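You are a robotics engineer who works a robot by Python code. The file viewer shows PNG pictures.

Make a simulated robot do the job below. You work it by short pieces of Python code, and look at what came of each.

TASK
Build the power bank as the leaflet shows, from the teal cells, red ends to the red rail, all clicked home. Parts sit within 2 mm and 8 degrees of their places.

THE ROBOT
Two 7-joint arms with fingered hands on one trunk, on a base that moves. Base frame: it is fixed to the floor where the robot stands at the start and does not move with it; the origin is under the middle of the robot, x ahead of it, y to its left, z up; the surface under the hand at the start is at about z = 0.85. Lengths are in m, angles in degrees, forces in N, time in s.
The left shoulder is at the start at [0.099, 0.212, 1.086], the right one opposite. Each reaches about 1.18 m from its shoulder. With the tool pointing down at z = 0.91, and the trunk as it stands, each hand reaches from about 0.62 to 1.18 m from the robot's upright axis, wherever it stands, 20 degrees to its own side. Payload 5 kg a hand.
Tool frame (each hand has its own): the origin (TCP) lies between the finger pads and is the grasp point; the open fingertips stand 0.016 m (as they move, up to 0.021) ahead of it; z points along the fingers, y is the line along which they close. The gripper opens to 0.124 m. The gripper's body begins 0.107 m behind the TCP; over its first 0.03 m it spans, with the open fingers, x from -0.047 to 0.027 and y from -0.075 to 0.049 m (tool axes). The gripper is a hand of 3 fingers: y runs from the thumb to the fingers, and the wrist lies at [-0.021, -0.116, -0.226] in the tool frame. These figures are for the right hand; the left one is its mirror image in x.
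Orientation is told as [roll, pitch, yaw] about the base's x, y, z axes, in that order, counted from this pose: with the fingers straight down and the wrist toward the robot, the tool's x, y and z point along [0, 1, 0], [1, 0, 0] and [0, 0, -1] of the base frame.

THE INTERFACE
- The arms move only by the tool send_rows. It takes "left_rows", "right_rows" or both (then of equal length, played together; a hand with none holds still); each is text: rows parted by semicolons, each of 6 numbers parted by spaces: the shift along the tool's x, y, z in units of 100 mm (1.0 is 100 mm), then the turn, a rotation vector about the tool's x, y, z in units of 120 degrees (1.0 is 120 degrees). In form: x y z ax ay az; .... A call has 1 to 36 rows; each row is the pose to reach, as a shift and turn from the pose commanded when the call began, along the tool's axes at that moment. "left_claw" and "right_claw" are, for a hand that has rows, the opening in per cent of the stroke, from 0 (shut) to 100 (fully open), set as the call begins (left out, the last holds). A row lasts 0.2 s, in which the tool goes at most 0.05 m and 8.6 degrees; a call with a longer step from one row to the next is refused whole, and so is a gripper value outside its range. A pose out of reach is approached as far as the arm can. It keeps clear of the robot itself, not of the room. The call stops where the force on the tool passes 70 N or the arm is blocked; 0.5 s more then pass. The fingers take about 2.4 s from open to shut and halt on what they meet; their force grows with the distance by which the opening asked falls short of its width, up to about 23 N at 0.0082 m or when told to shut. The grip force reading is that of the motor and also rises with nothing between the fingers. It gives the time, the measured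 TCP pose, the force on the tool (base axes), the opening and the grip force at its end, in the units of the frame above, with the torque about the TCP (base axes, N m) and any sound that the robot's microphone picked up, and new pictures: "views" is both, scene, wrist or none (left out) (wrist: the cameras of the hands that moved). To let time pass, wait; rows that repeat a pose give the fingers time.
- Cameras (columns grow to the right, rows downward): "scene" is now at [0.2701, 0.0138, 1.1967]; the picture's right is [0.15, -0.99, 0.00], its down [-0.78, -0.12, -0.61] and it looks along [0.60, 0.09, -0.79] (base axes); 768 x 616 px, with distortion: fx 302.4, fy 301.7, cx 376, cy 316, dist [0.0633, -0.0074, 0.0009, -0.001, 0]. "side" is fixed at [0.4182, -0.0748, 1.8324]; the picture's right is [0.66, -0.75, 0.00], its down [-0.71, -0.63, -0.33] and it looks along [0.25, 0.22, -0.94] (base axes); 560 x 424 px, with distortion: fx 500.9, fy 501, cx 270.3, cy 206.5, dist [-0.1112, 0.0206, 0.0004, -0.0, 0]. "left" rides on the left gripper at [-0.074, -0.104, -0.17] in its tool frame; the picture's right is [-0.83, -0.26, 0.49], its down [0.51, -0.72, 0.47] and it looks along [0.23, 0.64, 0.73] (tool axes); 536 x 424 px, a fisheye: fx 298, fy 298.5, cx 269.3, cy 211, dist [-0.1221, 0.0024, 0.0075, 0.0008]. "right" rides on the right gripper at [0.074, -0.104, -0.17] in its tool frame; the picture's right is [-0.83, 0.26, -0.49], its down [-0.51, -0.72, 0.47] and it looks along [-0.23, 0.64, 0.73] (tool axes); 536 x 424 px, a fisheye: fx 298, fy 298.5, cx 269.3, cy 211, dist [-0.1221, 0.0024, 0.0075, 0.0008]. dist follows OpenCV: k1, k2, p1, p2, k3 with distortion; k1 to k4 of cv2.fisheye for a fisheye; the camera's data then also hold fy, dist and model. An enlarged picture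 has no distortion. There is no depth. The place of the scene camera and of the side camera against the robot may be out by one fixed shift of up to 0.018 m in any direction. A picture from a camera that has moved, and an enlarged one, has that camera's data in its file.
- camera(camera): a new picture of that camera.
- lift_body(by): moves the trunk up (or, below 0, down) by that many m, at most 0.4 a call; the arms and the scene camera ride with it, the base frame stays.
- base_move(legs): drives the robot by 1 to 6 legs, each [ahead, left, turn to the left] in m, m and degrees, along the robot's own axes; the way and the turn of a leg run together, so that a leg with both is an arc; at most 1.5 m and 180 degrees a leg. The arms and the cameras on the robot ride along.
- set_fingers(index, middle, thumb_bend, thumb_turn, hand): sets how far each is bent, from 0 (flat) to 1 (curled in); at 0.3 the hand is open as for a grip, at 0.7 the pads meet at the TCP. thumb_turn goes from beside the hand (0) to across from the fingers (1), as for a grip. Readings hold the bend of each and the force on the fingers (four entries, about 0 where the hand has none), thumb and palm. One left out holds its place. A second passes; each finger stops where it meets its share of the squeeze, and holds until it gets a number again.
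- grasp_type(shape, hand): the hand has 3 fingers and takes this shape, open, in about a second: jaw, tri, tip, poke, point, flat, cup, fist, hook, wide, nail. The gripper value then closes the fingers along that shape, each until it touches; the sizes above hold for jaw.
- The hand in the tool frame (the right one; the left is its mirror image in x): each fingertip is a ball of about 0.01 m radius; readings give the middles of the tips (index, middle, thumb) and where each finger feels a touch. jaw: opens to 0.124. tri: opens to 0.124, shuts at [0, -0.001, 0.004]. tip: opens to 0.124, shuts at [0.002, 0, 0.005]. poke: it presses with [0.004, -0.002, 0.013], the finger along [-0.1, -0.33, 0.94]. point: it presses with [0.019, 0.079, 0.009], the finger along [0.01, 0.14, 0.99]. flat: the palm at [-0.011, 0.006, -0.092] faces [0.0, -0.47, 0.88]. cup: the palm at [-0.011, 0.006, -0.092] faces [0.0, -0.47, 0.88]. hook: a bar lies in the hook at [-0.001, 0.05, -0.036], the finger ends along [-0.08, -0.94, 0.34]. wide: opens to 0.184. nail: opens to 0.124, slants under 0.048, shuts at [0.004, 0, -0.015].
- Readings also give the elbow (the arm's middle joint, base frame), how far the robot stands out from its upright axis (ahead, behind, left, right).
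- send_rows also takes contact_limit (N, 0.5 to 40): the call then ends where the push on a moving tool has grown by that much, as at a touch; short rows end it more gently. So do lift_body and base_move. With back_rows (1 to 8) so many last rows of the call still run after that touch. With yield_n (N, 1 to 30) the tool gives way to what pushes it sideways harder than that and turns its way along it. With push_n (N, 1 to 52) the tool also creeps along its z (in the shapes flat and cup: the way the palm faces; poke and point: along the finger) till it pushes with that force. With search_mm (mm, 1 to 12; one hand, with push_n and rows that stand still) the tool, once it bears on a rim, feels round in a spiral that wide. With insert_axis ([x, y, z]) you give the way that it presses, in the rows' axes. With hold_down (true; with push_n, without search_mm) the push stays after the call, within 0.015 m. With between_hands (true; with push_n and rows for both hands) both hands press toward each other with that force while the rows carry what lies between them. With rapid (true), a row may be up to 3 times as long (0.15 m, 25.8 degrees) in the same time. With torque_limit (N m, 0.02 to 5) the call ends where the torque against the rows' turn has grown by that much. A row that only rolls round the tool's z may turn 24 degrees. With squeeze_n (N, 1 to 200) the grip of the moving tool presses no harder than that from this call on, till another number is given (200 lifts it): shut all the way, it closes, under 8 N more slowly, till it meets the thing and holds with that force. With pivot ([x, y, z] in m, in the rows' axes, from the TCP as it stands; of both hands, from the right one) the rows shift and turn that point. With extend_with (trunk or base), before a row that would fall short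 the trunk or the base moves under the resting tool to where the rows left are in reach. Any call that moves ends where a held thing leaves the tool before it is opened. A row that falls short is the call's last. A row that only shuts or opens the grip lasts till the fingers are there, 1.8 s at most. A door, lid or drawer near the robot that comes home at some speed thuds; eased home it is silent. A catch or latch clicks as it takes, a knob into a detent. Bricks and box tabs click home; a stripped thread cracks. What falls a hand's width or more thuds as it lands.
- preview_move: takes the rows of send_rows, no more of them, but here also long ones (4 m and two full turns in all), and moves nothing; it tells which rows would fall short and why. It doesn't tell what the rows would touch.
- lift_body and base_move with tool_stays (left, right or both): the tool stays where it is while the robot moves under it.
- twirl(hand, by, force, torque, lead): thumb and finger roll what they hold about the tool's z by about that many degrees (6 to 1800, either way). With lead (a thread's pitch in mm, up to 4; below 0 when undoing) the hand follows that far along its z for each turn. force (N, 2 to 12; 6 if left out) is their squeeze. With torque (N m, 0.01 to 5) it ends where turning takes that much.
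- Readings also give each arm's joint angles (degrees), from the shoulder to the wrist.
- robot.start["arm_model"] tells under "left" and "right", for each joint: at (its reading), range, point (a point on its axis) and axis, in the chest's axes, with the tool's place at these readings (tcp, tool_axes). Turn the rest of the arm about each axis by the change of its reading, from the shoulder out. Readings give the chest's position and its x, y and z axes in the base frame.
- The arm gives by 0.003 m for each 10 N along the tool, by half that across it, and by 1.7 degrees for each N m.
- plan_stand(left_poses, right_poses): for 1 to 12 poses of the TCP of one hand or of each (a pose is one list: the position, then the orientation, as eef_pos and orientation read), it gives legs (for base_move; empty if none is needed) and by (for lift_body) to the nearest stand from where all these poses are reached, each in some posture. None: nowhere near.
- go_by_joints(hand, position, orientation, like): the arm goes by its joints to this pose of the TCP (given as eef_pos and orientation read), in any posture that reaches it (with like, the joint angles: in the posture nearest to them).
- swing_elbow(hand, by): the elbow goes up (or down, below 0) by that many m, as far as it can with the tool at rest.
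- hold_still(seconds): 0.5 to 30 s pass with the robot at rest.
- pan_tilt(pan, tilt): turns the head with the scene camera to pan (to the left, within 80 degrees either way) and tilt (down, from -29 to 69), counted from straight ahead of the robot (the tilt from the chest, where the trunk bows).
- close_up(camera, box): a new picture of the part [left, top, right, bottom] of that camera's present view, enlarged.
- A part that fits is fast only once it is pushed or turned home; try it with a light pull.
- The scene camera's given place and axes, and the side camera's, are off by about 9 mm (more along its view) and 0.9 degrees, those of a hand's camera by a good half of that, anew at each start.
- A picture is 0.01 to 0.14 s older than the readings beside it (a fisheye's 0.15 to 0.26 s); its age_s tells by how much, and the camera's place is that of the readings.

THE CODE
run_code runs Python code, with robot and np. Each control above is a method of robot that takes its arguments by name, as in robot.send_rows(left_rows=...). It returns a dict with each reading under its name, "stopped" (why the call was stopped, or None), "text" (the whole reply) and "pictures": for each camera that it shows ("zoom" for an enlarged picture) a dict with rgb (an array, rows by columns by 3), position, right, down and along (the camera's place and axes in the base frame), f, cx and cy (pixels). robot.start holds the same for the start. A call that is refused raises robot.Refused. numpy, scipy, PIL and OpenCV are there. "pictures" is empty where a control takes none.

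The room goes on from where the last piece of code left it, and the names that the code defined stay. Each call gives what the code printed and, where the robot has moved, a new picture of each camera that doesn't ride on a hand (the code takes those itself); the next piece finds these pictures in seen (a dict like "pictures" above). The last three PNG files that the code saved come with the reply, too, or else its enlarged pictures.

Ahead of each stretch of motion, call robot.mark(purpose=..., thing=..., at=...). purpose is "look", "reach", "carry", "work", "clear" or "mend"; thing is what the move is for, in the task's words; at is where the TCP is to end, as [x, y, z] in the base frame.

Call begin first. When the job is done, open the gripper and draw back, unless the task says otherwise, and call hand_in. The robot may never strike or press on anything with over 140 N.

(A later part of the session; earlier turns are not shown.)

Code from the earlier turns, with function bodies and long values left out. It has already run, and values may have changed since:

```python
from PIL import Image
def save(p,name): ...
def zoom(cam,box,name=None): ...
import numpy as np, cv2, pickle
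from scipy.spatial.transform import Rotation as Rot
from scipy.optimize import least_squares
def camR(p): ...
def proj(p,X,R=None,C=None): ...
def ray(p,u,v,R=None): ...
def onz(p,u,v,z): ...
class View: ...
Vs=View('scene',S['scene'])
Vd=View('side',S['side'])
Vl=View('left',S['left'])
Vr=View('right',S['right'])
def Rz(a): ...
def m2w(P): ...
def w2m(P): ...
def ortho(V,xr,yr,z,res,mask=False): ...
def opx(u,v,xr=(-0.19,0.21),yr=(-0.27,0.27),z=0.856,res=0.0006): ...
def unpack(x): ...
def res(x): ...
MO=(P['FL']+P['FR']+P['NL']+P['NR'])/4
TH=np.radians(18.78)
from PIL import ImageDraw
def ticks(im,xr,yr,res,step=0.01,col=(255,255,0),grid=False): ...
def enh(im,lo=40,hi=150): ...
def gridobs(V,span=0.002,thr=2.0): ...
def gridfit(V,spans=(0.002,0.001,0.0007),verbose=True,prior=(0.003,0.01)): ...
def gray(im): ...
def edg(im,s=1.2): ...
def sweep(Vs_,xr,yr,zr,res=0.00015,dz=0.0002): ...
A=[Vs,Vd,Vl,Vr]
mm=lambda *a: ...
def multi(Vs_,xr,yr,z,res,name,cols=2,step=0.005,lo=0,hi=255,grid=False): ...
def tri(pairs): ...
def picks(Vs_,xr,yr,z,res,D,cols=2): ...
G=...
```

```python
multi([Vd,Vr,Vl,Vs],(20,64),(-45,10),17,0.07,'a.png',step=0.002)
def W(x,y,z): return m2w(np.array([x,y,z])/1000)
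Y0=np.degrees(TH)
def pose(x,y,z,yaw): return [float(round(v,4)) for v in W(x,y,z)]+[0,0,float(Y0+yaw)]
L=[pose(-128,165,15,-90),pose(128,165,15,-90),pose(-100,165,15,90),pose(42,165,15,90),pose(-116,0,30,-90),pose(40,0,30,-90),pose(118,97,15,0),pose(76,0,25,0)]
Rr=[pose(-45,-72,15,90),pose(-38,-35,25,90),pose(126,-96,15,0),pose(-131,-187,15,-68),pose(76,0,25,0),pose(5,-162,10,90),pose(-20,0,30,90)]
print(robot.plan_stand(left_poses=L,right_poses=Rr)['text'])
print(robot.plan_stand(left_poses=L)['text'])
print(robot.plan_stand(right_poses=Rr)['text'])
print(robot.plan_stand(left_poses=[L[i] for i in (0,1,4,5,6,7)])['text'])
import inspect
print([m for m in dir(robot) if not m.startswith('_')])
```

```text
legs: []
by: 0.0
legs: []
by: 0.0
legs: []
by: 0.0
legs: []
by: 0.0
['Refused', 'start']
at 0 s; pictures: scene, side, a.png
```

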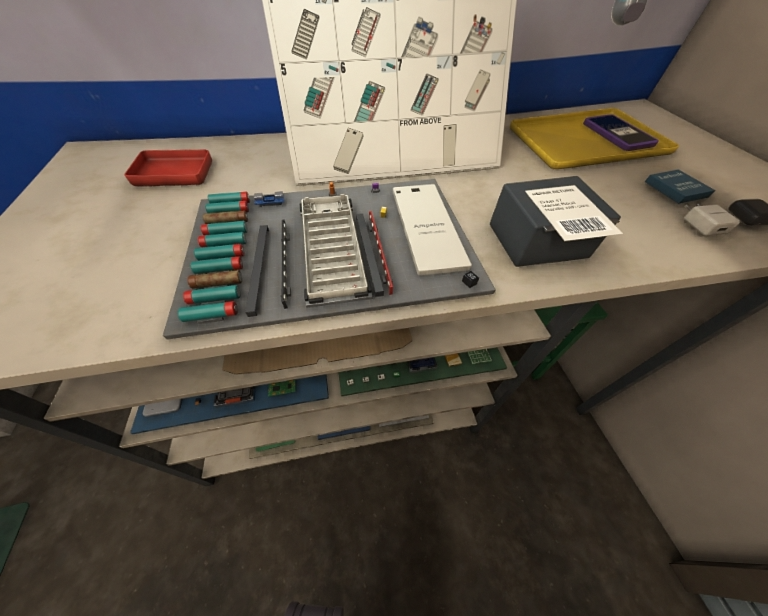

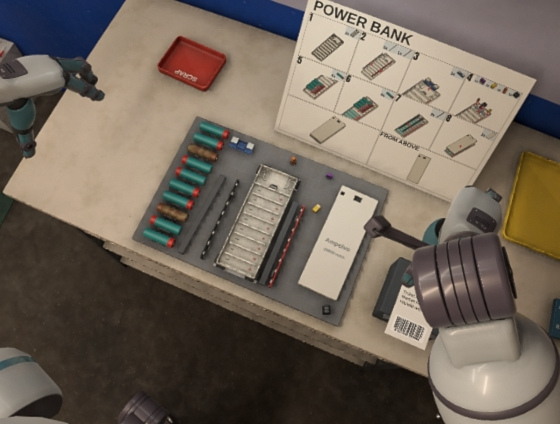

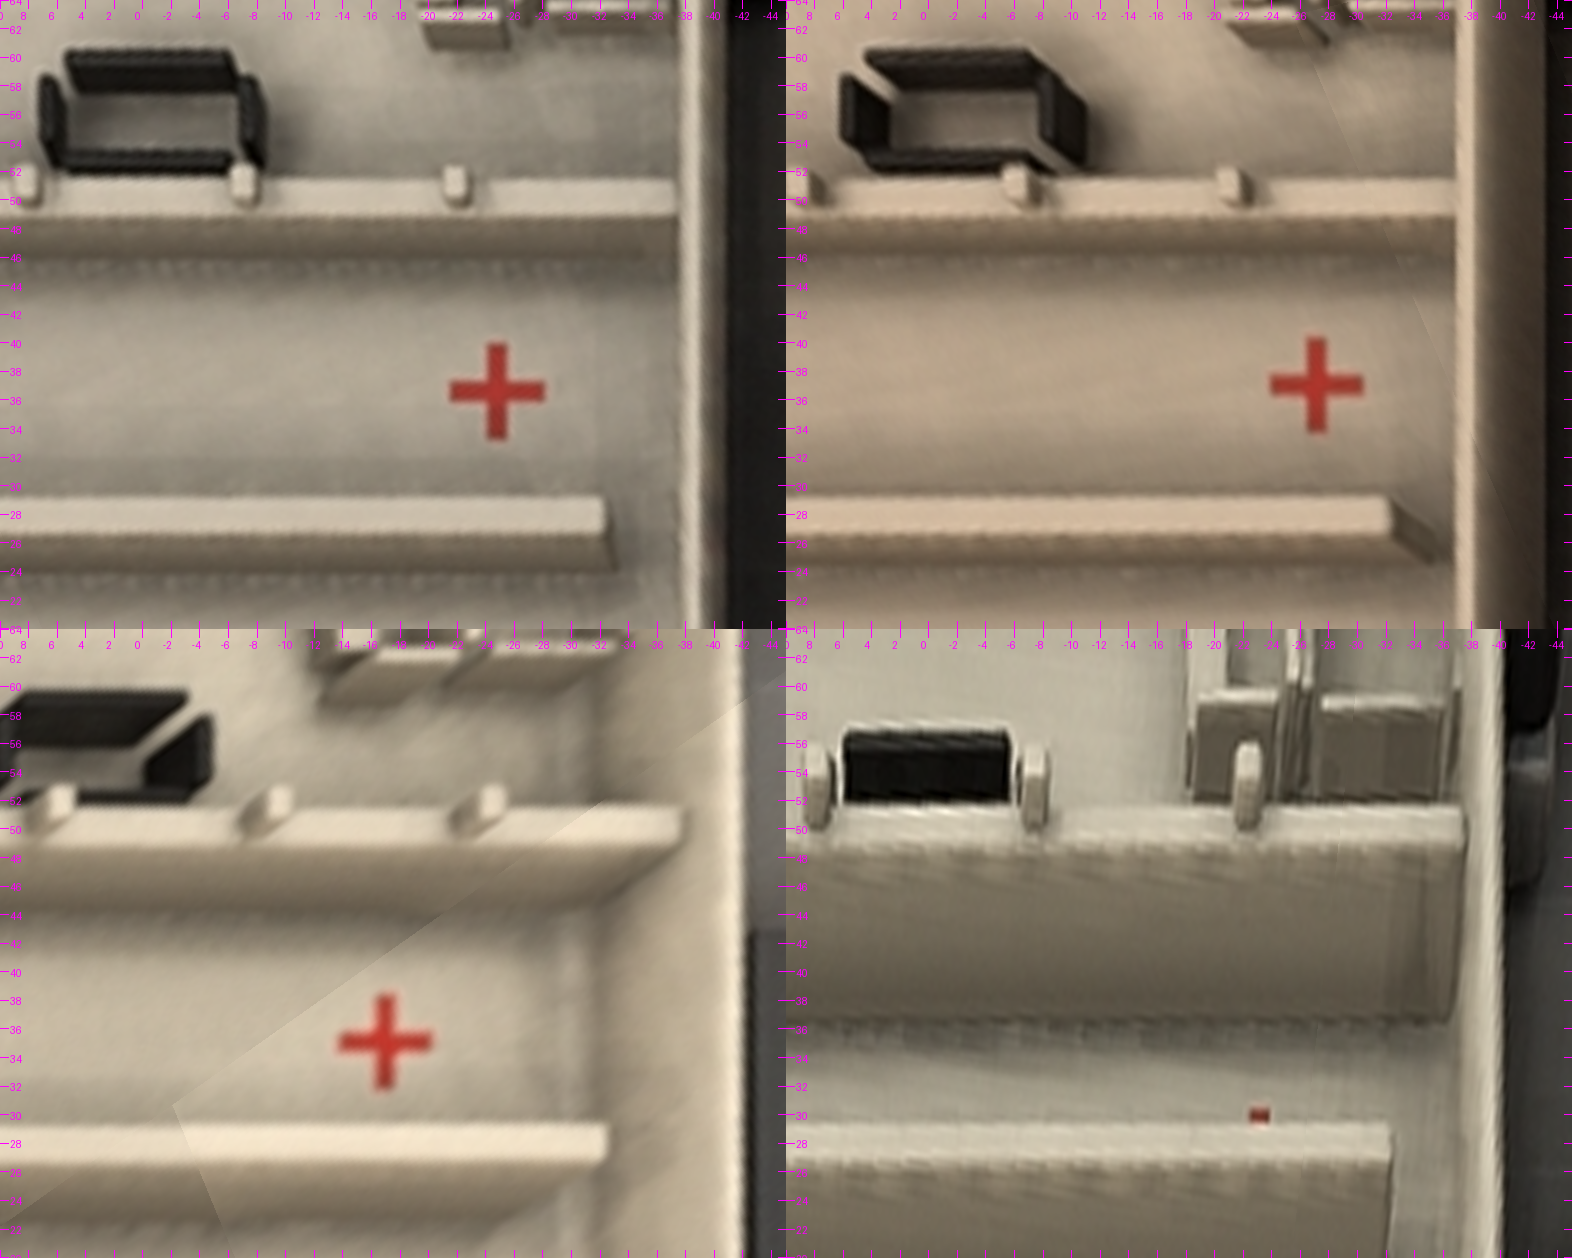

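```python
def vslice(V,y,xr,zr,res):
    xs=np.arange(xr[0],xr[1],res); zs=np.arange(zr[1],zr[0],-res); X,Z=np.meshgrid(xs,zs)
    im=V.sample(m2w(np.stack([X,np.full_like(X,y),Z],-1)/1000)); I=Image.fromarray(im); D=ImageDraw.Draw(I)
    for x in np.arange(np.ceil(xr[0]/5)*5,xr[1],5): u=(x-xr[0])/res; D.line([(u,0),(u,8)],fill=(255,0,255)); D.text((u-8,10),'%g'%x,fill=(255,0,255))
    for z in np.arange(np.ceil(zr[0]/5)*5,zr[1],5): v=(zr[1]-z)/res; D.line([(0,v),(8,v)],fill=(255,0,255)); D.text((10,v-5),'%g'%z,fill=(255,0,255))
    return np.array(I)
Image.fromarray(np.vstack([vslice(Vl,-69.9,(-140,50),(-3,22),0.11),vslice(Vr,70.2,(-140,50),(-3,22),0.11)])).save('a.png')
AM=robot.start['arm_model']
def ori2R(o): return Rot.from_euler('xyz',o,degrees=True).as_matrix()@np.array([[0,1,0],[1,0,0],[0,0,-1.]]).T
def R2ori(R): return Rot.from_matrix(R@np.array([[0,1,0],[1,0,0],[0,0,-1.]])).as_euler('xyz',degrees=True)
CH=(np.array(robot.start['chest position']),np.array(robot.start['chest axes']).T)
def fk(h,q,ch=None,pts=False):
    ch=CH if ch is None else ch; m=AM[h]; R=np.eye(3); t=np.zeros(3); Ps=[]; As=[]
    for i in range(7):
        a=np.array(m['axis'][i]); a=a/np.linalg.norm(a); p=np.array(m['point'][i]); Ps.append(R@p+t); As.append(R@a)
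        Ri=Rot.from_rotvec(a*np.radians(q[i]-m['at'][i])).as_matrix(); t=t+R@(p-Ri@p); R=R@Ri
    T=ch[1]@(R@np.array(m['tcp'])+t)+ch[0]; RR=ch[1]@R@np.array(m['tool_axes']).T
    if pts: return T,RR,np.array(Ps)@ch[1].T+ch[0],np.array(As)@ch[1].T
    return T,RR
def ik(h,T,R,q0,ch=None,it=60,null=0.15):
    q=np.array(q0,float); rg=np.array(AM[h]['range']); mid=rg.mean(1); hw=(rg[:,1]-rg[:,0])/2
    for k in range(it):
        t,r,Ps,As=fk(h,q,ch,True); e=np.r_[T-t,0.3*Rot.from_matrix(R@r.T).as_rotvec()]
        J=np.vstack([np.cross(As,t-Ps).T,0.3*As.T]); Ji=J.T@np.linalg.inv(J@J.T+1e-4*np.eye(6))
        u=(q-mid)/hw; dq=Ji@e+(np.eye(7)-Ji@J)@(-null*u**7)*(k<it-8)
        dq=dq*min(1,0.25/max(1e-9,abs(dq).max())); q=np.clip(q+np.degrees(dq),rg[:,0],rg[:,1])
    t,r=fk(h,q,ch); return q,np.linalg.norm(T-t)+0.3*Rot.from_matrix(R@r.T).magnitude(),np.minimum(q-rg[:,0],rg[:,1]-q).min()
for h in ('left','right'): print(fk(h,AM[h]['at'])[0],R2ori(fk(h,AM[h]['at'])[1]))
for h,pp in [('left',(-100,165,20)),('left',(42,165,20)),('left',(-116,0,30)),('left',(60,0,30)),('right',(-116,0,30)),('right',(60,0,30)),('right',(-130,-187,20)),('right',(-100,165,20)),('right',(42,165,20))]:
    print(h,pp)
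    q00,_,_=ik(h,W(*pp),ori2R([0,0,Y0+(-45 if h=='left' else 45)]),AM[h]['at'])
    y0=-45 if h=='left' else 45
    out={}
    for sg in (1,-1):
        q=q00
        for k in range(0,13):
            y=y0+sg*15*k; q,e,mg=ik(h,W(*pp),ori2R([0,0,Y0+y]),q,it=25); out[y]=(q,e,mg)
    for y in sorted(out):
        if y%45==0:
            q,e,mg=out[y]; print('  ',y,q.round(0),'err %.3f margin %.0f'%(e,mg),'elbow',fk(h,q,pts=True)[2][3].round(2))
```

```text
[0.4991 0.4461 1.1089] [-0.0183  0.008  -0.0064]
[ 0.7328 -0.1272  1.1243] [-0.0052 -0.008   0.0046]
left (-100, 165, 20)
   -225 [ 143.   56. -107.  123.  120. -111. -138.] err 0.000 margin 4 elbow [0.39 0.59 1.16]
   -180 [ 116.   64.  -76.  119.  126. -106.  -99.] err 0.000 margin 9 elbow [0.34 0.63 1.05]
   -135 [ 82.  68. -35. 123. 118. -93. -63.] err 0.000 margin 21 elbow [0.26 0.65 0.97]
   -90 [ 57.  77. -11. 134. 103. -71. -25.] err 0.000 margin 10 elbow [0.17 0.68 0.99]
   -45 [ 37.  93.   1. 144.  73. -57.  36.] err 0.029 margin 0 elbow [0.13 0.69 1.11]
   0 [ 11. 115.  23. 144.  58. -73. 104.] err 0.125 margin 0 elbow [0.22 0.64 1.27]
   45 [ -6. 131.  40. 144.  80. -93. 150.] err 0.029 margin 0 elbow [0.34 0.56 1.31]
   90 [  0. 147.  29. 134. 112. -82. 172.] err 0.033 margin 0 elbow [0.36 0.46 1.4 ]
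   135 [  5. 147.  13. 124. 145. -69. 172.] err 0.132 margin 0 elbow [0.34 0.47 1.42]
left (42, 165, 20)
   -225 [ -26.  134.   53.  102.  120. -106. -159.] err 0.000 margin 9 elbow [0.42 0.53 1.24]
   -180 [ -31.  127.   60.   96.  133.  -99. -124.] err 0.000 margin 16 elbow [0.39 0.57 1.19]
   -135 [-31. 116.  63. 100. 136. -79. -89.] err 0.000 margin 28 elbow [0.33 0.63 1.16]
   -90 [-13. 108.  44. 113. 126. -51. -48.] err 0.000 margin 31 elbow [0.25 0.66 1.18]
   -45 [  8. 110.  22. 126.  83. -39.  27.] err 0.000 margin 18 elbow [0.21 0.66 1.23]
   0 [ -0. 118.  30. 133.  61. -64.  92.] err 0.000 margin 11 elbow [0.26 0.63 1.26]
   45 [-11. 129.  41. 128.  75. -89. 133.] err 0.000 margin 16 elbow [0.35 0.57 1.29]
   90 [-13. 140.  39. 114. 102. -96. 166.] err 0.000 margin 6 elbow [0.4  0.5  1.32]
   135 [ -6. 147.  18. 103. 139. -83. 172.] err 0.099 margin 0 elbow [0.4  0.46 1.36]
left (-116, 0, 30)
   -225 [ -35.  146.   72.  113.  129. -102. -131.] err 0.000 margin 1 elbow [0.5  0.45 1.21]
   -180 [-38. 136.  74. 113. 136. -86. -98.] err 0.000 margin 11 elbow [0.46 0.52 1.18]
   -135 [-34. 125.  70. 121. 131. -61. -63.] err 0.000 margin 22 elbow [0.39 0.58 1.18]
   -90 [-17. 121.  53. 134. 104. -38.  -6.] err 0.000 margin 10 elbow [0.33 0.61 1.23]
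   -45 [-14. 125.  52. 144.  62. -53.  72.] err 0.003 margin 0 elbow [0.34 0.59 1.26]
   0 [-23. 137.  64. 144.  66. -87. 121.] err 0.008 margin 0 elbow [0.43 0.51 1.26]
   45 [ -27.  147.   67.  135.   90. -104.  161.] err 0.017 margin 0 elbow [0.48 0.44 1.27]
   90 [-13. 147.  50. 123. 120. -89. 172.] err 0.117 margin 0 elbow [0.43 0.45 1.34]
   135 [  1. 147.  26. 118. 155. -69. 172.] err 0.227 margin 0 elbow [0.36 0.46 1.4 ]
left (60, 0, 30)
   -225 [ -38.  147.   70.   87.  121. -112. -151.] err 0.036 margin 0 elbow [0.51 0.44 1.19]
   -180 [ -41.  143.   74.   85.  134.  -99. -115.] err 0.000 margin 4 elbow [0.49 0.47 1.17]
   -135 [-42. 132.  76.  93. 134. -75. -79.] err 0.000 margin 15 elbow [0.44 0.54 1.15]
   -90 [-31. 124.  65. 108. 118. -47. -31.] err 0.000 margin 23 elbow [0.38 0.59 1.19]
   -45 [-20. 126.  52. 121.  75. -44.  47.] err 0.000 margin 21 elbow [0.36 0.58 1.24]
   0 [-25. 133.  60. 124.  64. -76.  99.] err 0.000 margin 14 elbow [0.41 0.54 1.24]
   45 [-28. 145.  63. 114.  80. -99. 138.] err 0.000 margin 2 elbow [0.47 0.46 1.25]
   90 [ -31.  147.   64.  100.  103. -109.  172.] err 0.053 margin 0 elbow [0.49 0.45 1.23]
   135 [-15. 147.  31.  92. 144. -87. 172.] err 0.209 margin 0 elbow [0.44 0.46 1.32]
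right (-116, 0, 30)
   -135 [ 170.  -17. -137.  101.  156.  -79.  172.] err 0.127 margin 0 elbow [ 0.44 -0.05  1.38]
   -90 [ 158.   -0. -113.  112.  109.  -97.  171.] err 0.000 margin 1 elbow [ 0.51 -0.18  1.32]
   -45 [ 147.   10. -103.  125.   78.  -99.  139.] err 0.000 margin 16 elbow [ 0.55 -0.26  1.25]
   0 [127.  24. -87. 133.  56. -92.  89.] err 0.000 margin 11 elbow [ 0.55 -0.37  1.1 ]
   45 [110.  30. -70. 129.  68. -76.  31.] err 0.000 margin 15 elbow [ 0.52 -0.42  0.98]
   90 [112.  28. -70. 116.  99. -73. -24.] err 0.000 margin 28 elbow [ 0.52 -0.41  0.99]
   135 [117.  20. -76. 103. 119. -90. -69.] err 0.000 margin 25 elbow [ 0.56 -0.34  1.02]
   180 [ 132.   11.  -93.   96.  130. -102. -111.] err 0.000 margin 13 elbow [ 0.57 -0.27  1.13]
   225 [ 143.    4. -103.  100.  123. -108. -151.] err 0.000 margin 7 elbow [ 0.56 -0.21  1.22]
right (60, 0, 30)
   -135 [ 156.  -17. -134.   66.  140. -100.  172.] err 0.011 margin 0 elbow [ 0.5  -0.05  1.29]
   -90 [ 148.   -5. -113.   83.   99. -102.  152.] err 0.000 margin 13 elbow [ 0.54 -0.14  1.25]
   -45 [ 139.    7. -100.  100.   68.  -98.  118.] err 0.000 margin 17 elbow [ 0.57 -0.24  1.19]
   0 [120.  18. -79. 107.  52. -87.  68.] err 0.000 margin 28 elbow [ 0.56 -0.32  1.04]
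   45 [110.  20. -67. 101.  70. -74.  12.] err 0.000 margin 41 elbow [ 0.55 -0.34  0.97]
   90 [113.  15. -68.  85. 100. -79. -42.] err 0.000 margin 36 elbow [ 0.56 -0.31  0.99]
   135 [123.   6. -80.  68. 120. -98. -88.] err 0.000 margin 17 elbow [ 0.58 -0.23  1.06]
   180 [ 134.   -4. -101.   58.  129. -112. -134.] err 0.000 margin 3 elbow [ 0.57 -0.14  1.15]
   225 [ 140.   -8. -107.   66.  114. -115. -172.] err 0.014 margin 0 elbow [ 0.56 -0.11  1.19]
right (-130, -187, 20)
   -135 [ 170.    2. -145.  111.  138.  -77.  172.] err 0.085 margin 0 elbow [ 0.46 -0.21  1.4 ]
   -90 [ 152.   24. -114.  124.   93. -103.  164.] err 0.000 margin 8 elbow [ 0.51 -0.38  1.27]
   -45 [ 139.   38. -100.  135.   65. -101.  122.] err 0.000 margin 9 elbow [ 0.49 -0.48  1.17]
   0 [109.  49. -68. 138.  55. -88.  64.] err 0.000 margin 6 elbow [ 0.42 -0.55  1.  ]
   45 [ 98.  51. -54. 129.  79. -75.   8.] err 0.000 margin 15 elbow [ 0.39 -0.56  0.95]
   90 [104.  46. -60. 116. 107. -81. -42.] err 0.000 margin 28 elbow [ 0.43 -0.53  0.97]
   135 [118.  39. -78. 105. 123. -96. -83.] err 0.000 margin 19 elbow [ 0.49 -0.48  1.04]
   180 [ 137.   30. -101.  103.  128. -105. -125.] err 0.000 margin 10 elbow [ 0.52 -0.42  1.16]
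   225 [ 145.   24. -109.  111.  114. -109. -161.] err 0.000 margin 6 elbow [ 0.53 -0.37  1.22]
right (-100, 165, 20)
   -135 [ 170.  -23. -132.   83.  164.  -86.  172.] err 0.104 margin 0 elbow [ 0.42 -0.    1.37]
   -90 [ 156.  -19. -109.   93.  115.  -99.  172.] err 0.001 margin 0 elbow [ 0.49 -0.02  1.3 ]
   -45 [ 147.  -10. -101.  109.   83. -100.  143.] err 0.000 margin 13 elbow [ 0.53 -0.09  1.25]
   0 [132.   2. -92. 120.  58. -92. 100.] err 0.000 margin 23 elbow [ 0.57 -0.19  1.14]
   45 [116.  10. -79. 119.  60. -76.  44.] err 0.000 margin 25 elbow [ 0.57 -0.26  1.01]
   90 [115.  10. -77. 108.  92. -68. -14.] err 0.000 margin 33 elbow [ 0.57 -0.26  1.01]
   135 [117.   2. -78.  92. 114. -86. -63.] err 0.000 margin 25 elbow [ 0.57 -0.19  1.02]
   180 [ 129.   -8.  -91.   81.  128. -101. -106.] err 0.000 margin 14 elbow [ 0.57 -0.11  1.11]
   225 [ 140.  -16. -100.   82.  125. -110. -148.] err 0.000 margin 5 elbow [ 0.54 -0.05  1.19]
right (42, 165, 20)
   -135 [ 153.  -23. -130.   53.  145. -105.  172.] err 0.123 margin 0 elbow [0.49 0.   1.26]
   -90 [ 146.  -22. -109.   69.  103. -107.  155.] err 0.000 margin 1 elbow [0.51 0.   1.22]
   -45 [ 140.  -11. -100.   89.   74.  -99.  125.] err 0.000 margin 12 elbow [ 0.55 -0.08  1.19]
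   0 [124.   0. -86. 100.  53. -88.  80.] err 0.000 margin 23 elbow [ 0.58 -0.18  1.07]
   45 [114.   5. -75.  98.  64. -72.  26.] err 0.000 margin 28 elbow [ 0.57 -0.22  1.  ]
   90 [115.   2. -73.  83.  96. -73. -32.] err 0.000 margin 25 elbow [ 0.57 -0.2   1.  ]
   135 [121.  -8. -79.  63. 117. -93. -81.] err 0.000 margin 15 elbow [ 0.57 -0.11  1.05]
   180 [ 131.  -20.  -96.   47.  127. -112. -127.] err 0.000 margin 3 elbow [ 0.53 -0.01  1.12]
   225 [ 139.  -23. -108.   51.  120. -115. -171.] err 0.046 margin 0 elbow [0.52 0.01 1.17]
at 0 s; pictures: a.png
```

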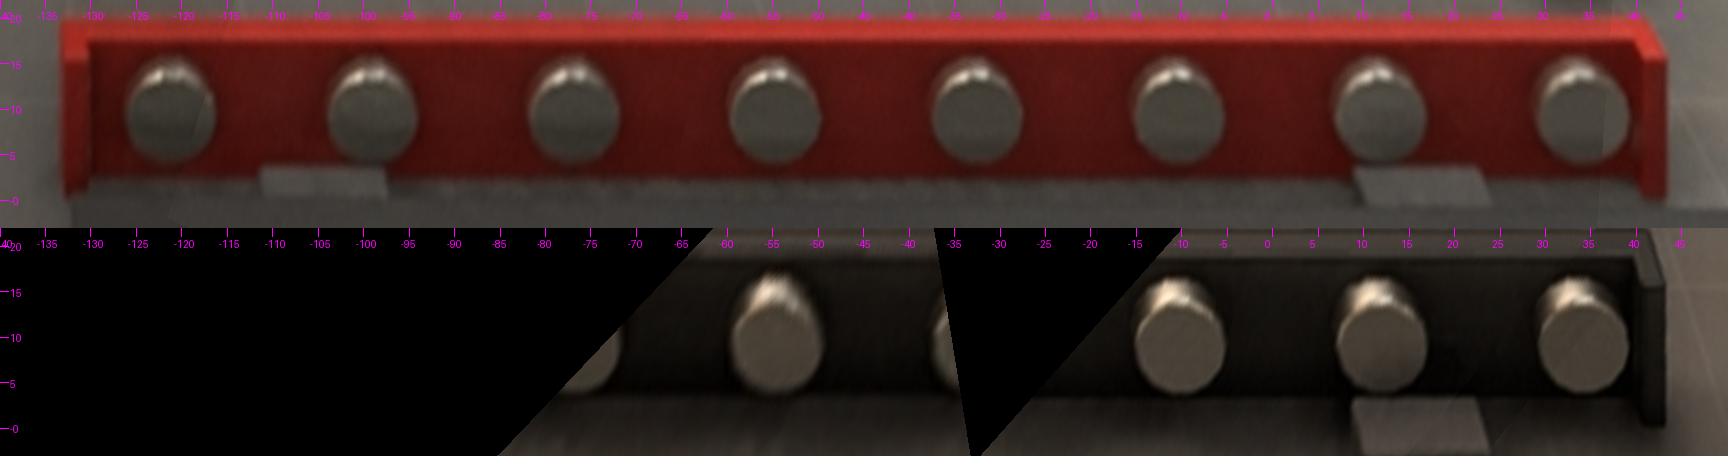

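```python
from scipy.spatial.transform import Slerp
def onm(V,u,v,z):
    d=ray(V.base,u,v,V.R); return V.C+d*(MO[2]+z-V.C[2])/d[2]
def tri_px(lst):
    return tri([(V,w2m(V.C+ray(V.base,u,v,V.R)*0.3)*1000) for V,(u,v) in lst])
print('leaflet TL',tri_px([(Vd,(308,-2)),(Vr,(85,6))]))
print('leaflet TR',tri_px([(Vd,(537,80)),(Vr,(309,73))]))
print('leaflet BL',tri_px([(Vd,(275,129)),(Vs,(297,182))]))
print('leaflet BR',tri_px([(Vr,(234,223)),(Vs,(501,166))]))
print('box',tri_px([(Vd,(402,257)),(Vs,(502,184)),(Vr,(181,305))]))
CMD={'right':[np.array([0.7328,-0.1272,1.1243]),ori2R([0,0,0])],'left':[np.array([0.4991,0.4461,1.1089]),ori2R([0,0,0])]}
def Rm(yaw,rx=0,ry=0):
    # tool orientation from mat-frame yaw and small tilts about mat x,y
    return Rz(TH)@Rot.from_euler('xy',[rx,ry],degrees=True).as_matrix()@ori2R([0,0,yaw])
def mkpath(start,wps,v=0.035,w=7.5,acc=0.012,vend=None,blend=0.012,nmax=36):
    # start,wps: (T,R); dense polyline, rounded corners, eased timing
    Ps=[start]+list(wps); T=[];Q=[]
    for (a,Ra),(b,Rb) in zip(Ps[:-1],Ps[1:]):
        rv=Rot.from_matrix(Rb@Ra.T).as_rotvec(); L=max(np.linalg.norm(b-a),np.degrees(np.linalg.norm(rv))/w*v); n=max(1,int(np.ceil(L/0.0005)))
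        for s in np.arange(n)/n: T.append(a+(b-a)*s); Q.append(Rot.from_rotvec(rv*s).as_matrix()@Ra)
    T.append(Ps[-1][0]); Q.append(Ps[-1][1]); T=np.array(T); N=len(T)-1; k=int(blend/0.0005)
    if k>1 and len(Ps)>2:
        T=np.array([T[i-min(k,i,N-i):i+min(k,i,N-i)+1].mean(0) for i in range(N+1)])
    L=N*0.0005; vend=acc if vend is None else vend
    s=np.linspace(0,L,N+1); sp=np.minimum(v,np.minimum(np.sqrt((acc*0.6)**2+2*acc*s),np.sqrt((vend*0.6)**2+2*vend*(L-s))))
    t=np.r_[0,np.cumsum(0.0005/((sp[1:]+sp[:-1])/2))]; n=max(1,int(np.ceil(t[-1])))
    out=[]
    for f in np.interp(np.arange(1,n+1)/n*t[-1],t,np.arange(N+1)):
        i=min(int(f),N-1); g=f-i; out.append((T[i]*(1-g)+T[i+1]*g,Rot.from_rotvec(Rot.from_matrix(Q[i+1]@Q[i].T).as_rotvec()*g).as_matrix()@Q[i]))
    return out
def rowtext(start,poses):
    T0,R0=start
    return '; '.join(' '.join('%.6f'%x for x in np.r_[R0.T@(T-T0)/0.1,np.degrees(Rot.from_matrix(R0.T@R).as_rotvec())/120]) for T,R in poses)
pth=mkpath(CMD['right'],[(W(-45,73,58),Rm(90))]); print(len(pth))
print(robot.preview_move(right_rows=rowtext(CMD['right'],pth))['text'])
```

```text
leaflet TL (array([331.4232,  46.8643, 251.8239]), np.float64(4.411134623710709))
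leaflet TR (array([ 324.3028, -369.4708,  257.8359]), np.float64(0.865942404016959))
leaflet BL (array([187.1601,  50.1887,  -2.5364]), np.float64(0.5952147543356968))
leaflet BR (array([ 187.62  , -374.0336,  -10.8014]), np.float64(2.3731711853158153))
box (array([   2.9168, -273.5584,   63.3072]), np.float64(5.215945656201472))
17
every row is in reach
right fingertips at the last pose, as now bent (base frame): [[0.556, 0.268, 0.915], [0.58, 0.277, 0.914], [0.611, 0.136, 0.917]]
at 0 s; pictures: scene, side
```

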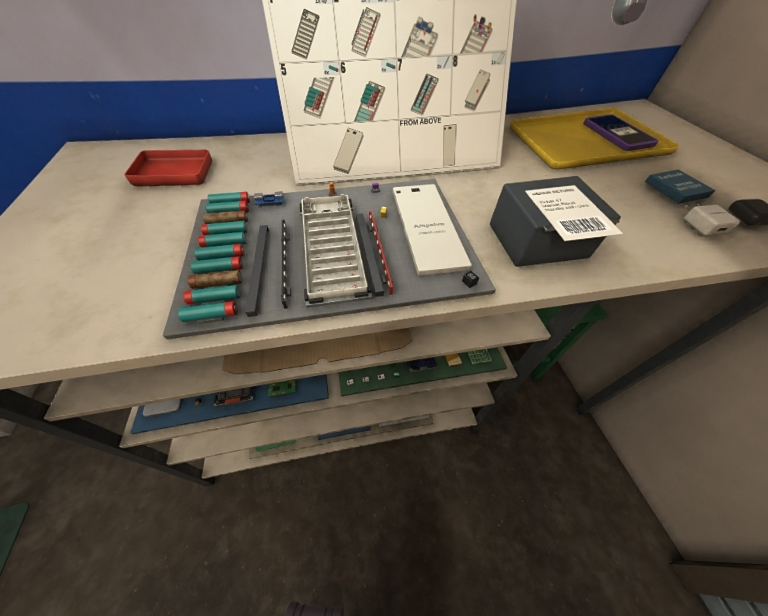

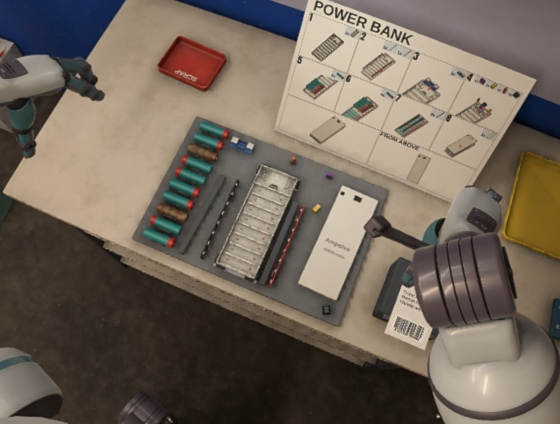

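```python
LOG=[]; LAST=robot.start
def brief(r,h='right'):
    print('t',r['time_s'],'stop',r['stopped'],'| tcp(m)',(w2m(r[h+'_eef_pos'])*1000).round(1),'ori',r[h+'_orientation'],'F',r[h+'_ft_force'],'open',r[h+'_opening'],'grip',r[h+'_gripper_force'],'ff',r[h+'_finger forces'],'| tips',r[h+'_fingertips'])
    ex=[l for l in r['text'].split('\n') if not l.startswith(('left_','right_','time_s','trunk','robot x','stands','chest','head')) or 'touch' in l]
    if ex: print('   ',ex)
def send(poses,h='right',claw=None,quiet=False,**kw):
    global LAST
    a={h+'_rows':rowtext(CMD[h],poses)}
    if claw is not None: a[h+'_claw']=float(claw)
    r=robot.send_rows(**a,**kw); LAST=r
    CMD[h]=[poses[-1][0].copy(),poses[-1][1].copy()]
    LOG.append((h,CMD[h][0].copy(),CMD[h][1].copy(),{k:v for k,v in r.items() if k!='pictures'},kw))
    if not quiet: brief(r,h)
    return r
def mark(purpose,thing,T): robot.mark(purpose=purpose,thing=thing,at=[float(round(x,4)) for x in T])
mark('reach','black rail',W(-45,73,58))
r=robot.grasp_type(shape='nail',hand='right'); brief(r)
r=send(pth,claw=12)
print(r['text'])
```

```text
t 0.9 stop None | tcp(m) [ -12.9 -287.6  262. ] ori [0.0, 0.0, -0.1] F [0.0, 0.0, 0.5] open 0.1193 grip 0.0 ff [0.0, 0.0, 0.0, 0.0, 0.0, 0.0] | tips [[0.0014, 0.0668, 0.0032], [-0.0131, -0.0036, -0.0515], [0.0002, -0.071, 0.0016]]
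t 4.7 stop None | tcp(m) [-45.6  73.1  57.1] ori [0.2, 0.1, 109.0] F [0.6, -0.2, 0.2] open 0.016 grip 0.0 ff [0.0, 0.0, 0.1, 0.1, 0.0, 0.1] | tips [[0.0051, 0.0183, -0.0146], [-0.0129, -0.0038, -0.0572], [0.0032, -0.0175, -0.016]]
    ["right joints allow a turn about the tool's z of: [210.0, -150.0]"]
time_s: 4.7
left_eef_pos: [0.5005, 0.446, 1.1086]
left_orientation: [0.0, 0.0, 0.0]
left_ft_force: [0.4, -0.1, 0.1]
left_torque: [0.0, 0.01, -0.02]
left_opening: 0.1236
left_gripper_force: 0.1
left_shape: jaw
left_bend: [0.3, 0.3, 0.3, 0.97]
left_finger forces: [0.0, 0.0, 0.1, 0.0, 0.0, 0.0]
left_fingertips: [[-0.0092, 0.0702, 0.0046], [0.016, 0.0708, 0.0044], [0.0005, -0.0723, 0.0022]]
left_joint angles: [39.5, 82.5, 41.3, 129.8, 89.9, -99.7, 35.2]
left_elbow: [0.1284, 0.6904, 1.0495]
right_eef_pos: [0.5861, 0.2037, 0.9182]
right_orientation: [0.2, 0.1, 109.0]
right_ft_force: [0.6, -0.2, 0.2]
right_torque: [-0.01, 0.02, 0.0]
right_opening: 0.016
right_gripper_force: 0.0
right_shape: nail
right_bend: [0.73, 0.93, 0.5, 1.0]
right_finger forces: [0.0, 0.0, 0.1, 0.1, 0.0, 0.1]
right_fingertips: [[0.0051, 0.0183, -0.0146], [-0.0129, -0.0038, -0.0572], [0.0032, -0.0175, -0.016]]
right_joint angles: [107.1, 12.4, -60.5, 102.6, 91.5, -84.2, -24.1]
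right_elbow: [0.5513, -0.2837, 0.9485]
right joints allow a turn about the tool's z of: [210.0, -150.0]
trunk travel left (down, up): [-0.275, 0.288]
robot x, y, heading: [-0.0, -0.0013, -0.0]
stands out: [0.721, 0.297, 0.774, 0.363]
chest position: [0.082, 0.0002, 1.0979]
chest axes: [[0.807, -0.0001, -0.5905], [0.0, 1.0, -0.0002], [0.5905, 0.0001, 0.807]]
head pan, tilt: [8.5, 52.5]
at 5 s; pictures: scene, side
```

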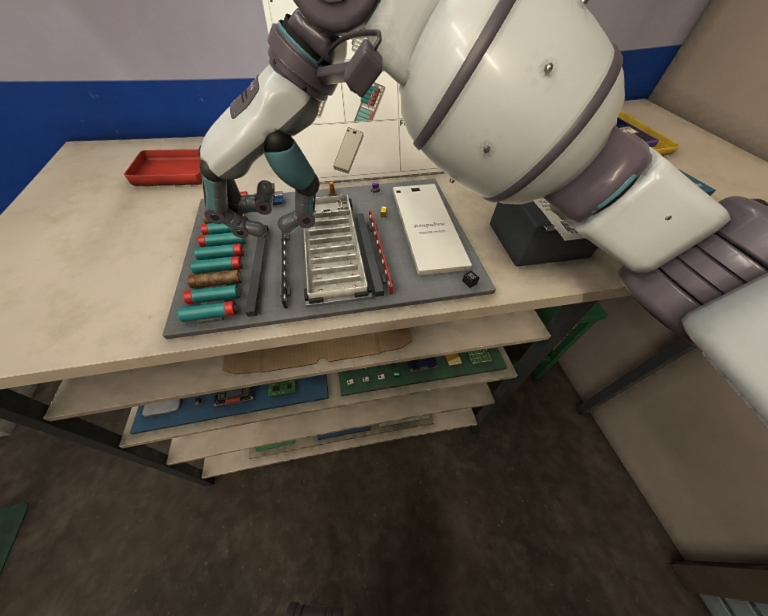

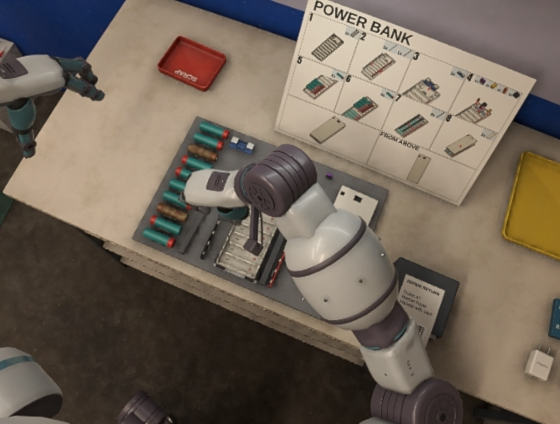

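```python
def newview(cam): return View(cam,robot.camera(camera=cam)['pictures'][cam])
def boxof(V,Pm,half):
    uv=proj(V.base,W(*Pm),V.R,V.C); return [uv[0]-half[0],uv[1]-half[1],uv[0]+half[0],uv[1]+half[1]]
def inherit(V,Vold):
    V.R=V.R0@Vold.R0.T@Vold.R; V.C=V.C0+V.R0@Vold.R0.T@(Vold.C-Vold.C0); return V
s1=inherit(newview('scene'),Vs); l1=inherit(newview('left'),Vl); r1=inherit(newview('right'),Vr)
save(r1.base,'r.png')
save(s1.add(boxof(s1,(-48,73,72),(64,51))),'a.png')
save(r1.add(boxof(r1,(-48,73,68),(55,55))),'b.png')
save(l1.add(boxof(l1,(-48,73,68),(40,40))),'c.png')
```

```text
at 5 s; pictures: a.png, b.png, c.png
```

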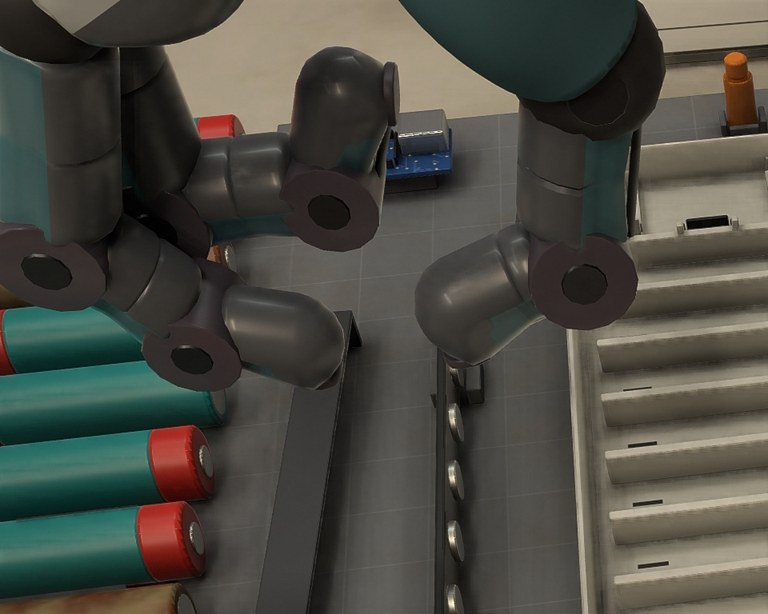

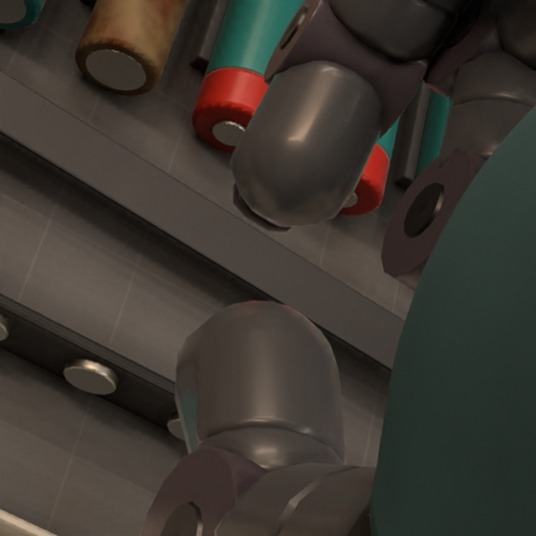

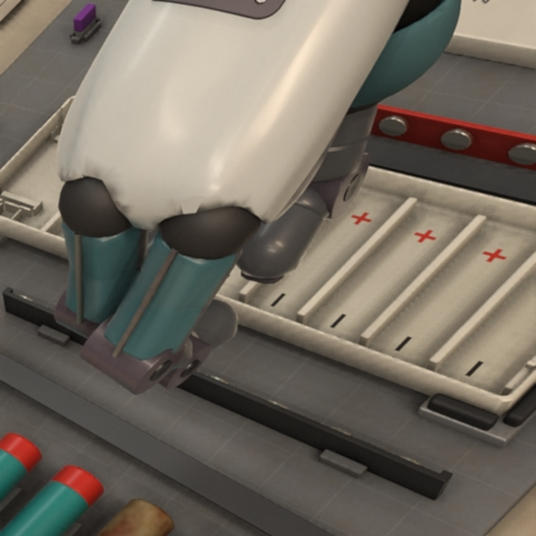

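View /workdir/runs/start0/r.png

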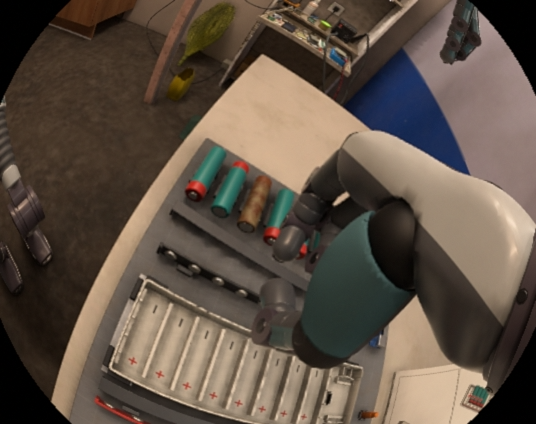

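```python
s1.cover([160,160,500,345],128,102); gridfit(s1)
l1.cover([330,90,520,290],70,70); gridfit(l1)
r1.cover([110,170,390,424],80,80); gridfit(r1,spans=(0.003,0.001,0.0007))
def xslice(V,x,yr,zr,res,step=5):
    ys=np.arange(yr[1],yr[0],-res); zs=np.arange(zr[1],zr[0],-res); Y,Z=np.meshgrid(ys,zs)
    im=V.sample(m2w(np.stack([np.full_like(Y,x),Y,Z],-1)/1000)); I=Image.fromarray(enh(im,0,170)); D=ImageDraw.Draw(I)
    for y in np.arange(np.ceil(yr[0]/step)*step,yr[1],step): u=(yr[1]-y)/res; D.line([(u,0),(u,8)],fill=(255,0,255)); D.text((u-8,10),'%g'%y,fill=(255,0,255))
    for z in np.arange(np.ceil(zr[0]/step)*step,zr[1],step): v=(zr[1]-z)/res; D.line([(0,v),(8,v)],fill=(255,0,255)); D.text((10,v-5),'%g'%z,fill=(255,0,255))
    return np.array(I)
def look(V,Pm,half,res,lo=0,hi=200,up=(0,0,1)):
    # virtual camera aimed at mat point Pm(mm); returns picture and the pixel->mat point function
    Pm=np.array(Pm,float); C=w2m(V.C)*1000; d=Pm-C; d/=np.linalg.norm(d); rt=np.cross(d,up); rt/=np.linalg.norm(rt); dn=np.cross(d,rt)
    hx,hy=(half,half) if np.isscalar(half) else half
    a=np.arange(-hx,hx,res); b=np.arange(-hy,hy,res); A_,B_=np.meshgrid(a,b)
    im=enh(V.sample(m2w((Pm+A_[...,None]*rt+B_[...,None]*dn)/1000)),lo,hi)
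    topx=lambda X: (lambda q:np.stack([((q-Pm)@rt+hx)/res,((q-Pm)@dn+hy)/res],-1))(C+(np.asarray(X,float)-C)*(((Pm-C)@d)/((np.asarray(X,float)-C)@d))[...,None])
    return im,(lambda u,v:Pm+(u*res-hx)*rt+(v*res-hy)*dn),topx
a,_,_=look(s1,(-48,75,75),(55,45),0.1,0,150); Image.fromarray(a).save('a.png')
a,_,_=look(r1,(-48,75,72),(45,35),0.1,0,150); Image.fromarray(a).save('b.png')
```

```text
scene n 292 med 0.030 mm inl 0.87 t [-2.8769  7.3772 12.7344] w [-0.6011 -0.0894 -0.1289] sd [0.038  0.0749 0.0702]
left n 258 med 0.050 mm inl 0.97 t [ 2.1222  0.5613 -6.4927] w [-0.1651 -0.5476  0.9281] sd [0.0713 0.1151 0.0893]
right n 15 med 0.017 mm inl 0.87 t [ -5.9241 -18.8422  13.9056] w [-4.3458  0.8114 -0.9676] sd [0.4647 0.728  0.5501]
at 5 s; pictures: a.png, b.png
```

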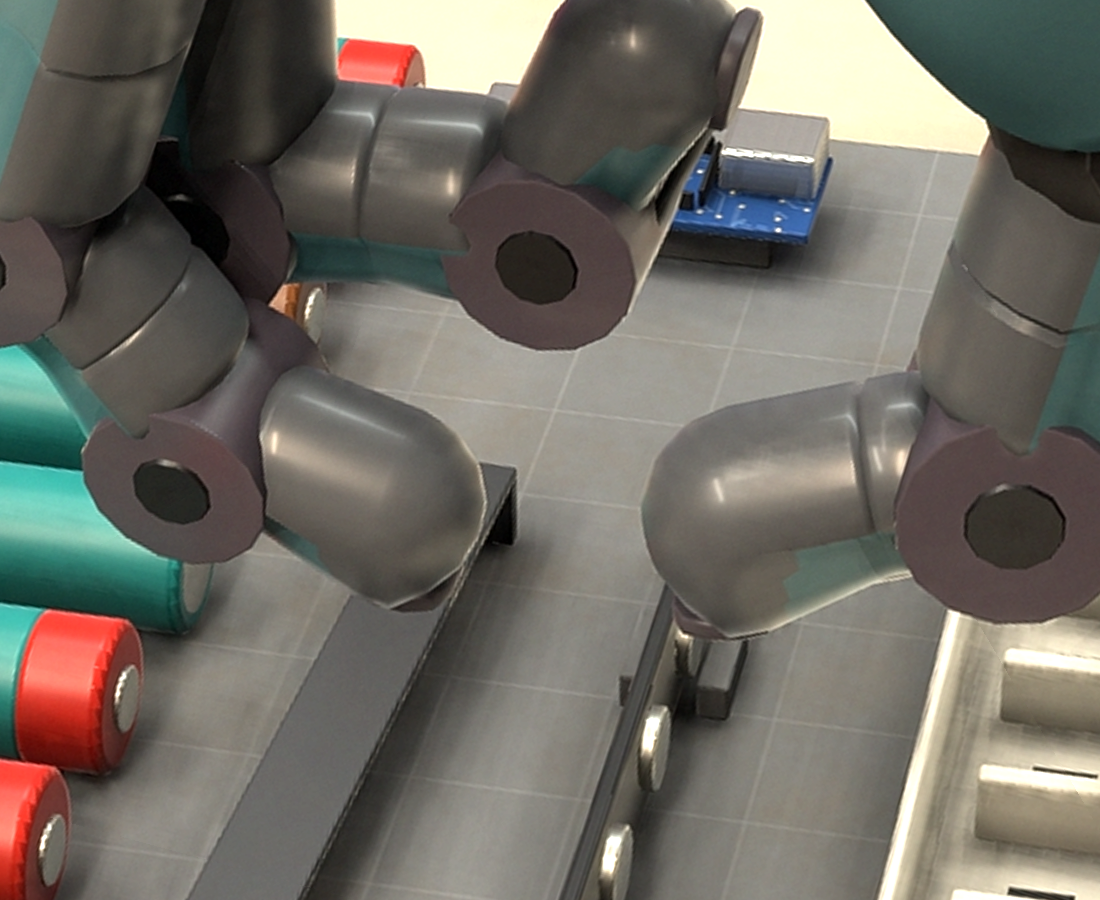

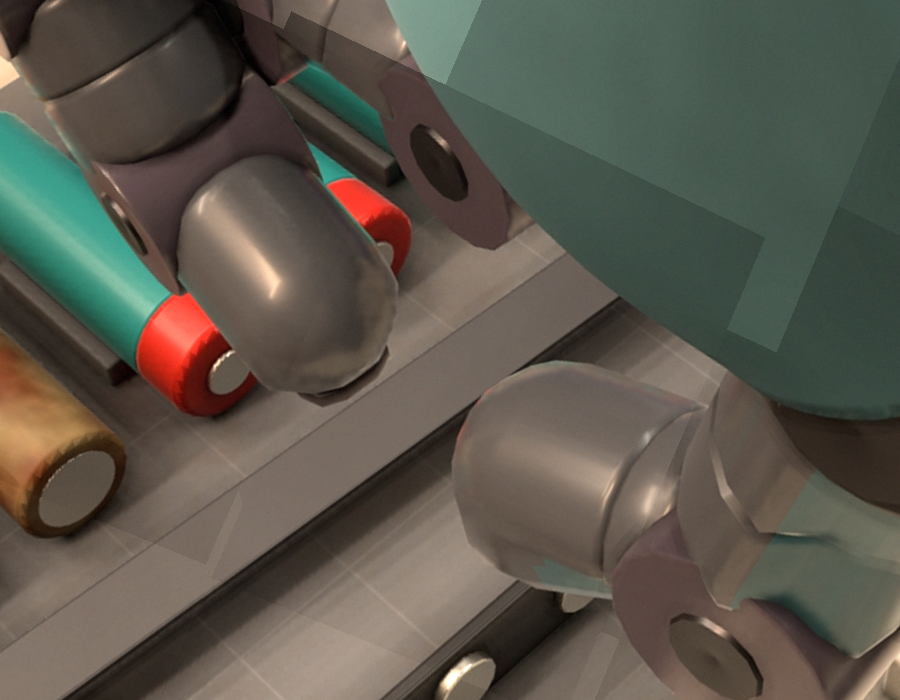

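```python
inherit(r1,Vr); print([t['f'] for t in r1.tiles])
Image.fromarray(ticks(enh(ortho(r1,(-0.16,0.12),(-0.1,0.23),0,0.0003),20,150),(-0.16,0.12),(-0.1,0.23),0.0003,0.01,col=(255,0,255),grid=True)).save('a.png')
```

```text
[1325.7, 1522.0, 1382.9, 1153.1, 718.4, 1875.6, 1771.9, 1433.9, 974.7, 1953.0, 1847.0, 1534.9, 1081.1, 1754.8, 1636.3, 1333.9, 876.0]
at 5 s; pictures: a.png
```

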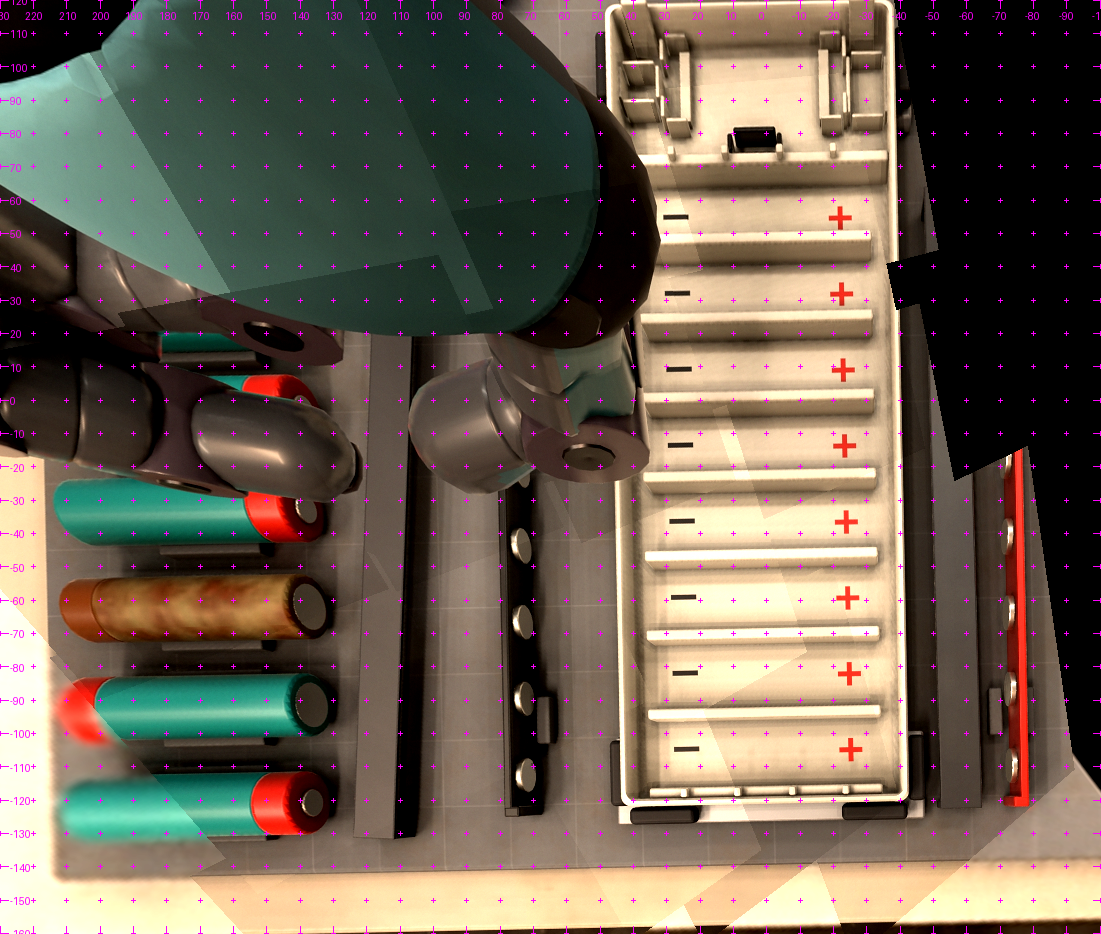

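```python
def pnp(V,seenP,trueP):
    D=(m2w(np.array(seenP)/1000)-V.C)@V.R; D/=np.linalg.norm(D,axis=1)[:,None]; X=m2w(np.array(trueP)/1000)
    f=lambda x: np.cross((X-V.C-x[:3])@(V.R@Rot.from_rotvec(x[3:]).as_matrix()),D).ravel()*1000
    s=least_squares(f,np.zeros(6),x_scale=0.001); V.R=V.R@Rot.from_rotvec(s.x[3:]).as_matrix(); V.C=V.C+s.x[:3]; print('pnp',abs(s.fun).max())
pl=[(851,749),(849,673),(847,598),(846,521),(844,446),(843,370),(841,294),(840,218)]
sp=[(120-v*0.3,230-u*0.3,0) for u,v in pl+[(686,749),(682,521),(676,217),(58,880)]]
tp=[(-115.73+22.2*k,-23.79,8.1) for k in range(8)]+[(-114.62+22.2*k,24.26,8.1) for k in (0,3,7)]+[(-150,220,0)]
pnp(r1,sp,tp); gridfit(r1)
def rep(V): print(V.cam,'t',(V.C-V.C0)@V.R0*1000,'w',np.degrees(Rot.from_matrix(V.R0.T@V.R).as_rotvec()),'| world dC',(V.C-V.C0)*1000,'dR',np.degrees(Rot.from_matrix(V.R@V.R0.T).as_rotvec()))
for V in (Vr,r1,Vl,Vs,Vd): rep(V)
```

```text
pnp 0.23427514216062262
right n 61 med 0.021 mm inl 0.89 t [-7.0994 -7.5451  0.3982] w [-0.4851  0.793   0.6858] sd [0.1217 0.177  0.1362]
right t [-0.4088  0.0471  3.4467] w [ 0.0743  0.3685 -0.2249] | world dC [ 2.0658 -0.4868 -2.7467] dR [-0.3907 -0.1962  0.028 ]
right t [-7.0994 -7.5451  0.3982] w [-0.4851  0.793   0.6858] | world dC [-10.3535   0.4854  -0.2404] dR [ 0.2355 -0.1968 -1.1137]
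left t [ 2.1628  0.3262 -6.3705] w [-0.1627 -0.5088  0.9015] | world dC [-4.8879 -3.1019  3.4431] dR [ 0.9877  0.0852 -0.3394]
scene t [-2.6499  7.1909 12.4795] w [-0.6264 -0.1024 -0.1294] | world dC [  1.4752   2.901  -14.2786] dR [-0.0905  0.6198  0.165 ]
side t [-0.7382 -1.3699 16.5843] w [-0.2779  0.2744 -0.2922] | world dC [  4.6101   5.0725 -15.1815] dR [-0.4508 -0.0282  0.1841]
at 5 s; pictures: none, as the robot has not moved
```

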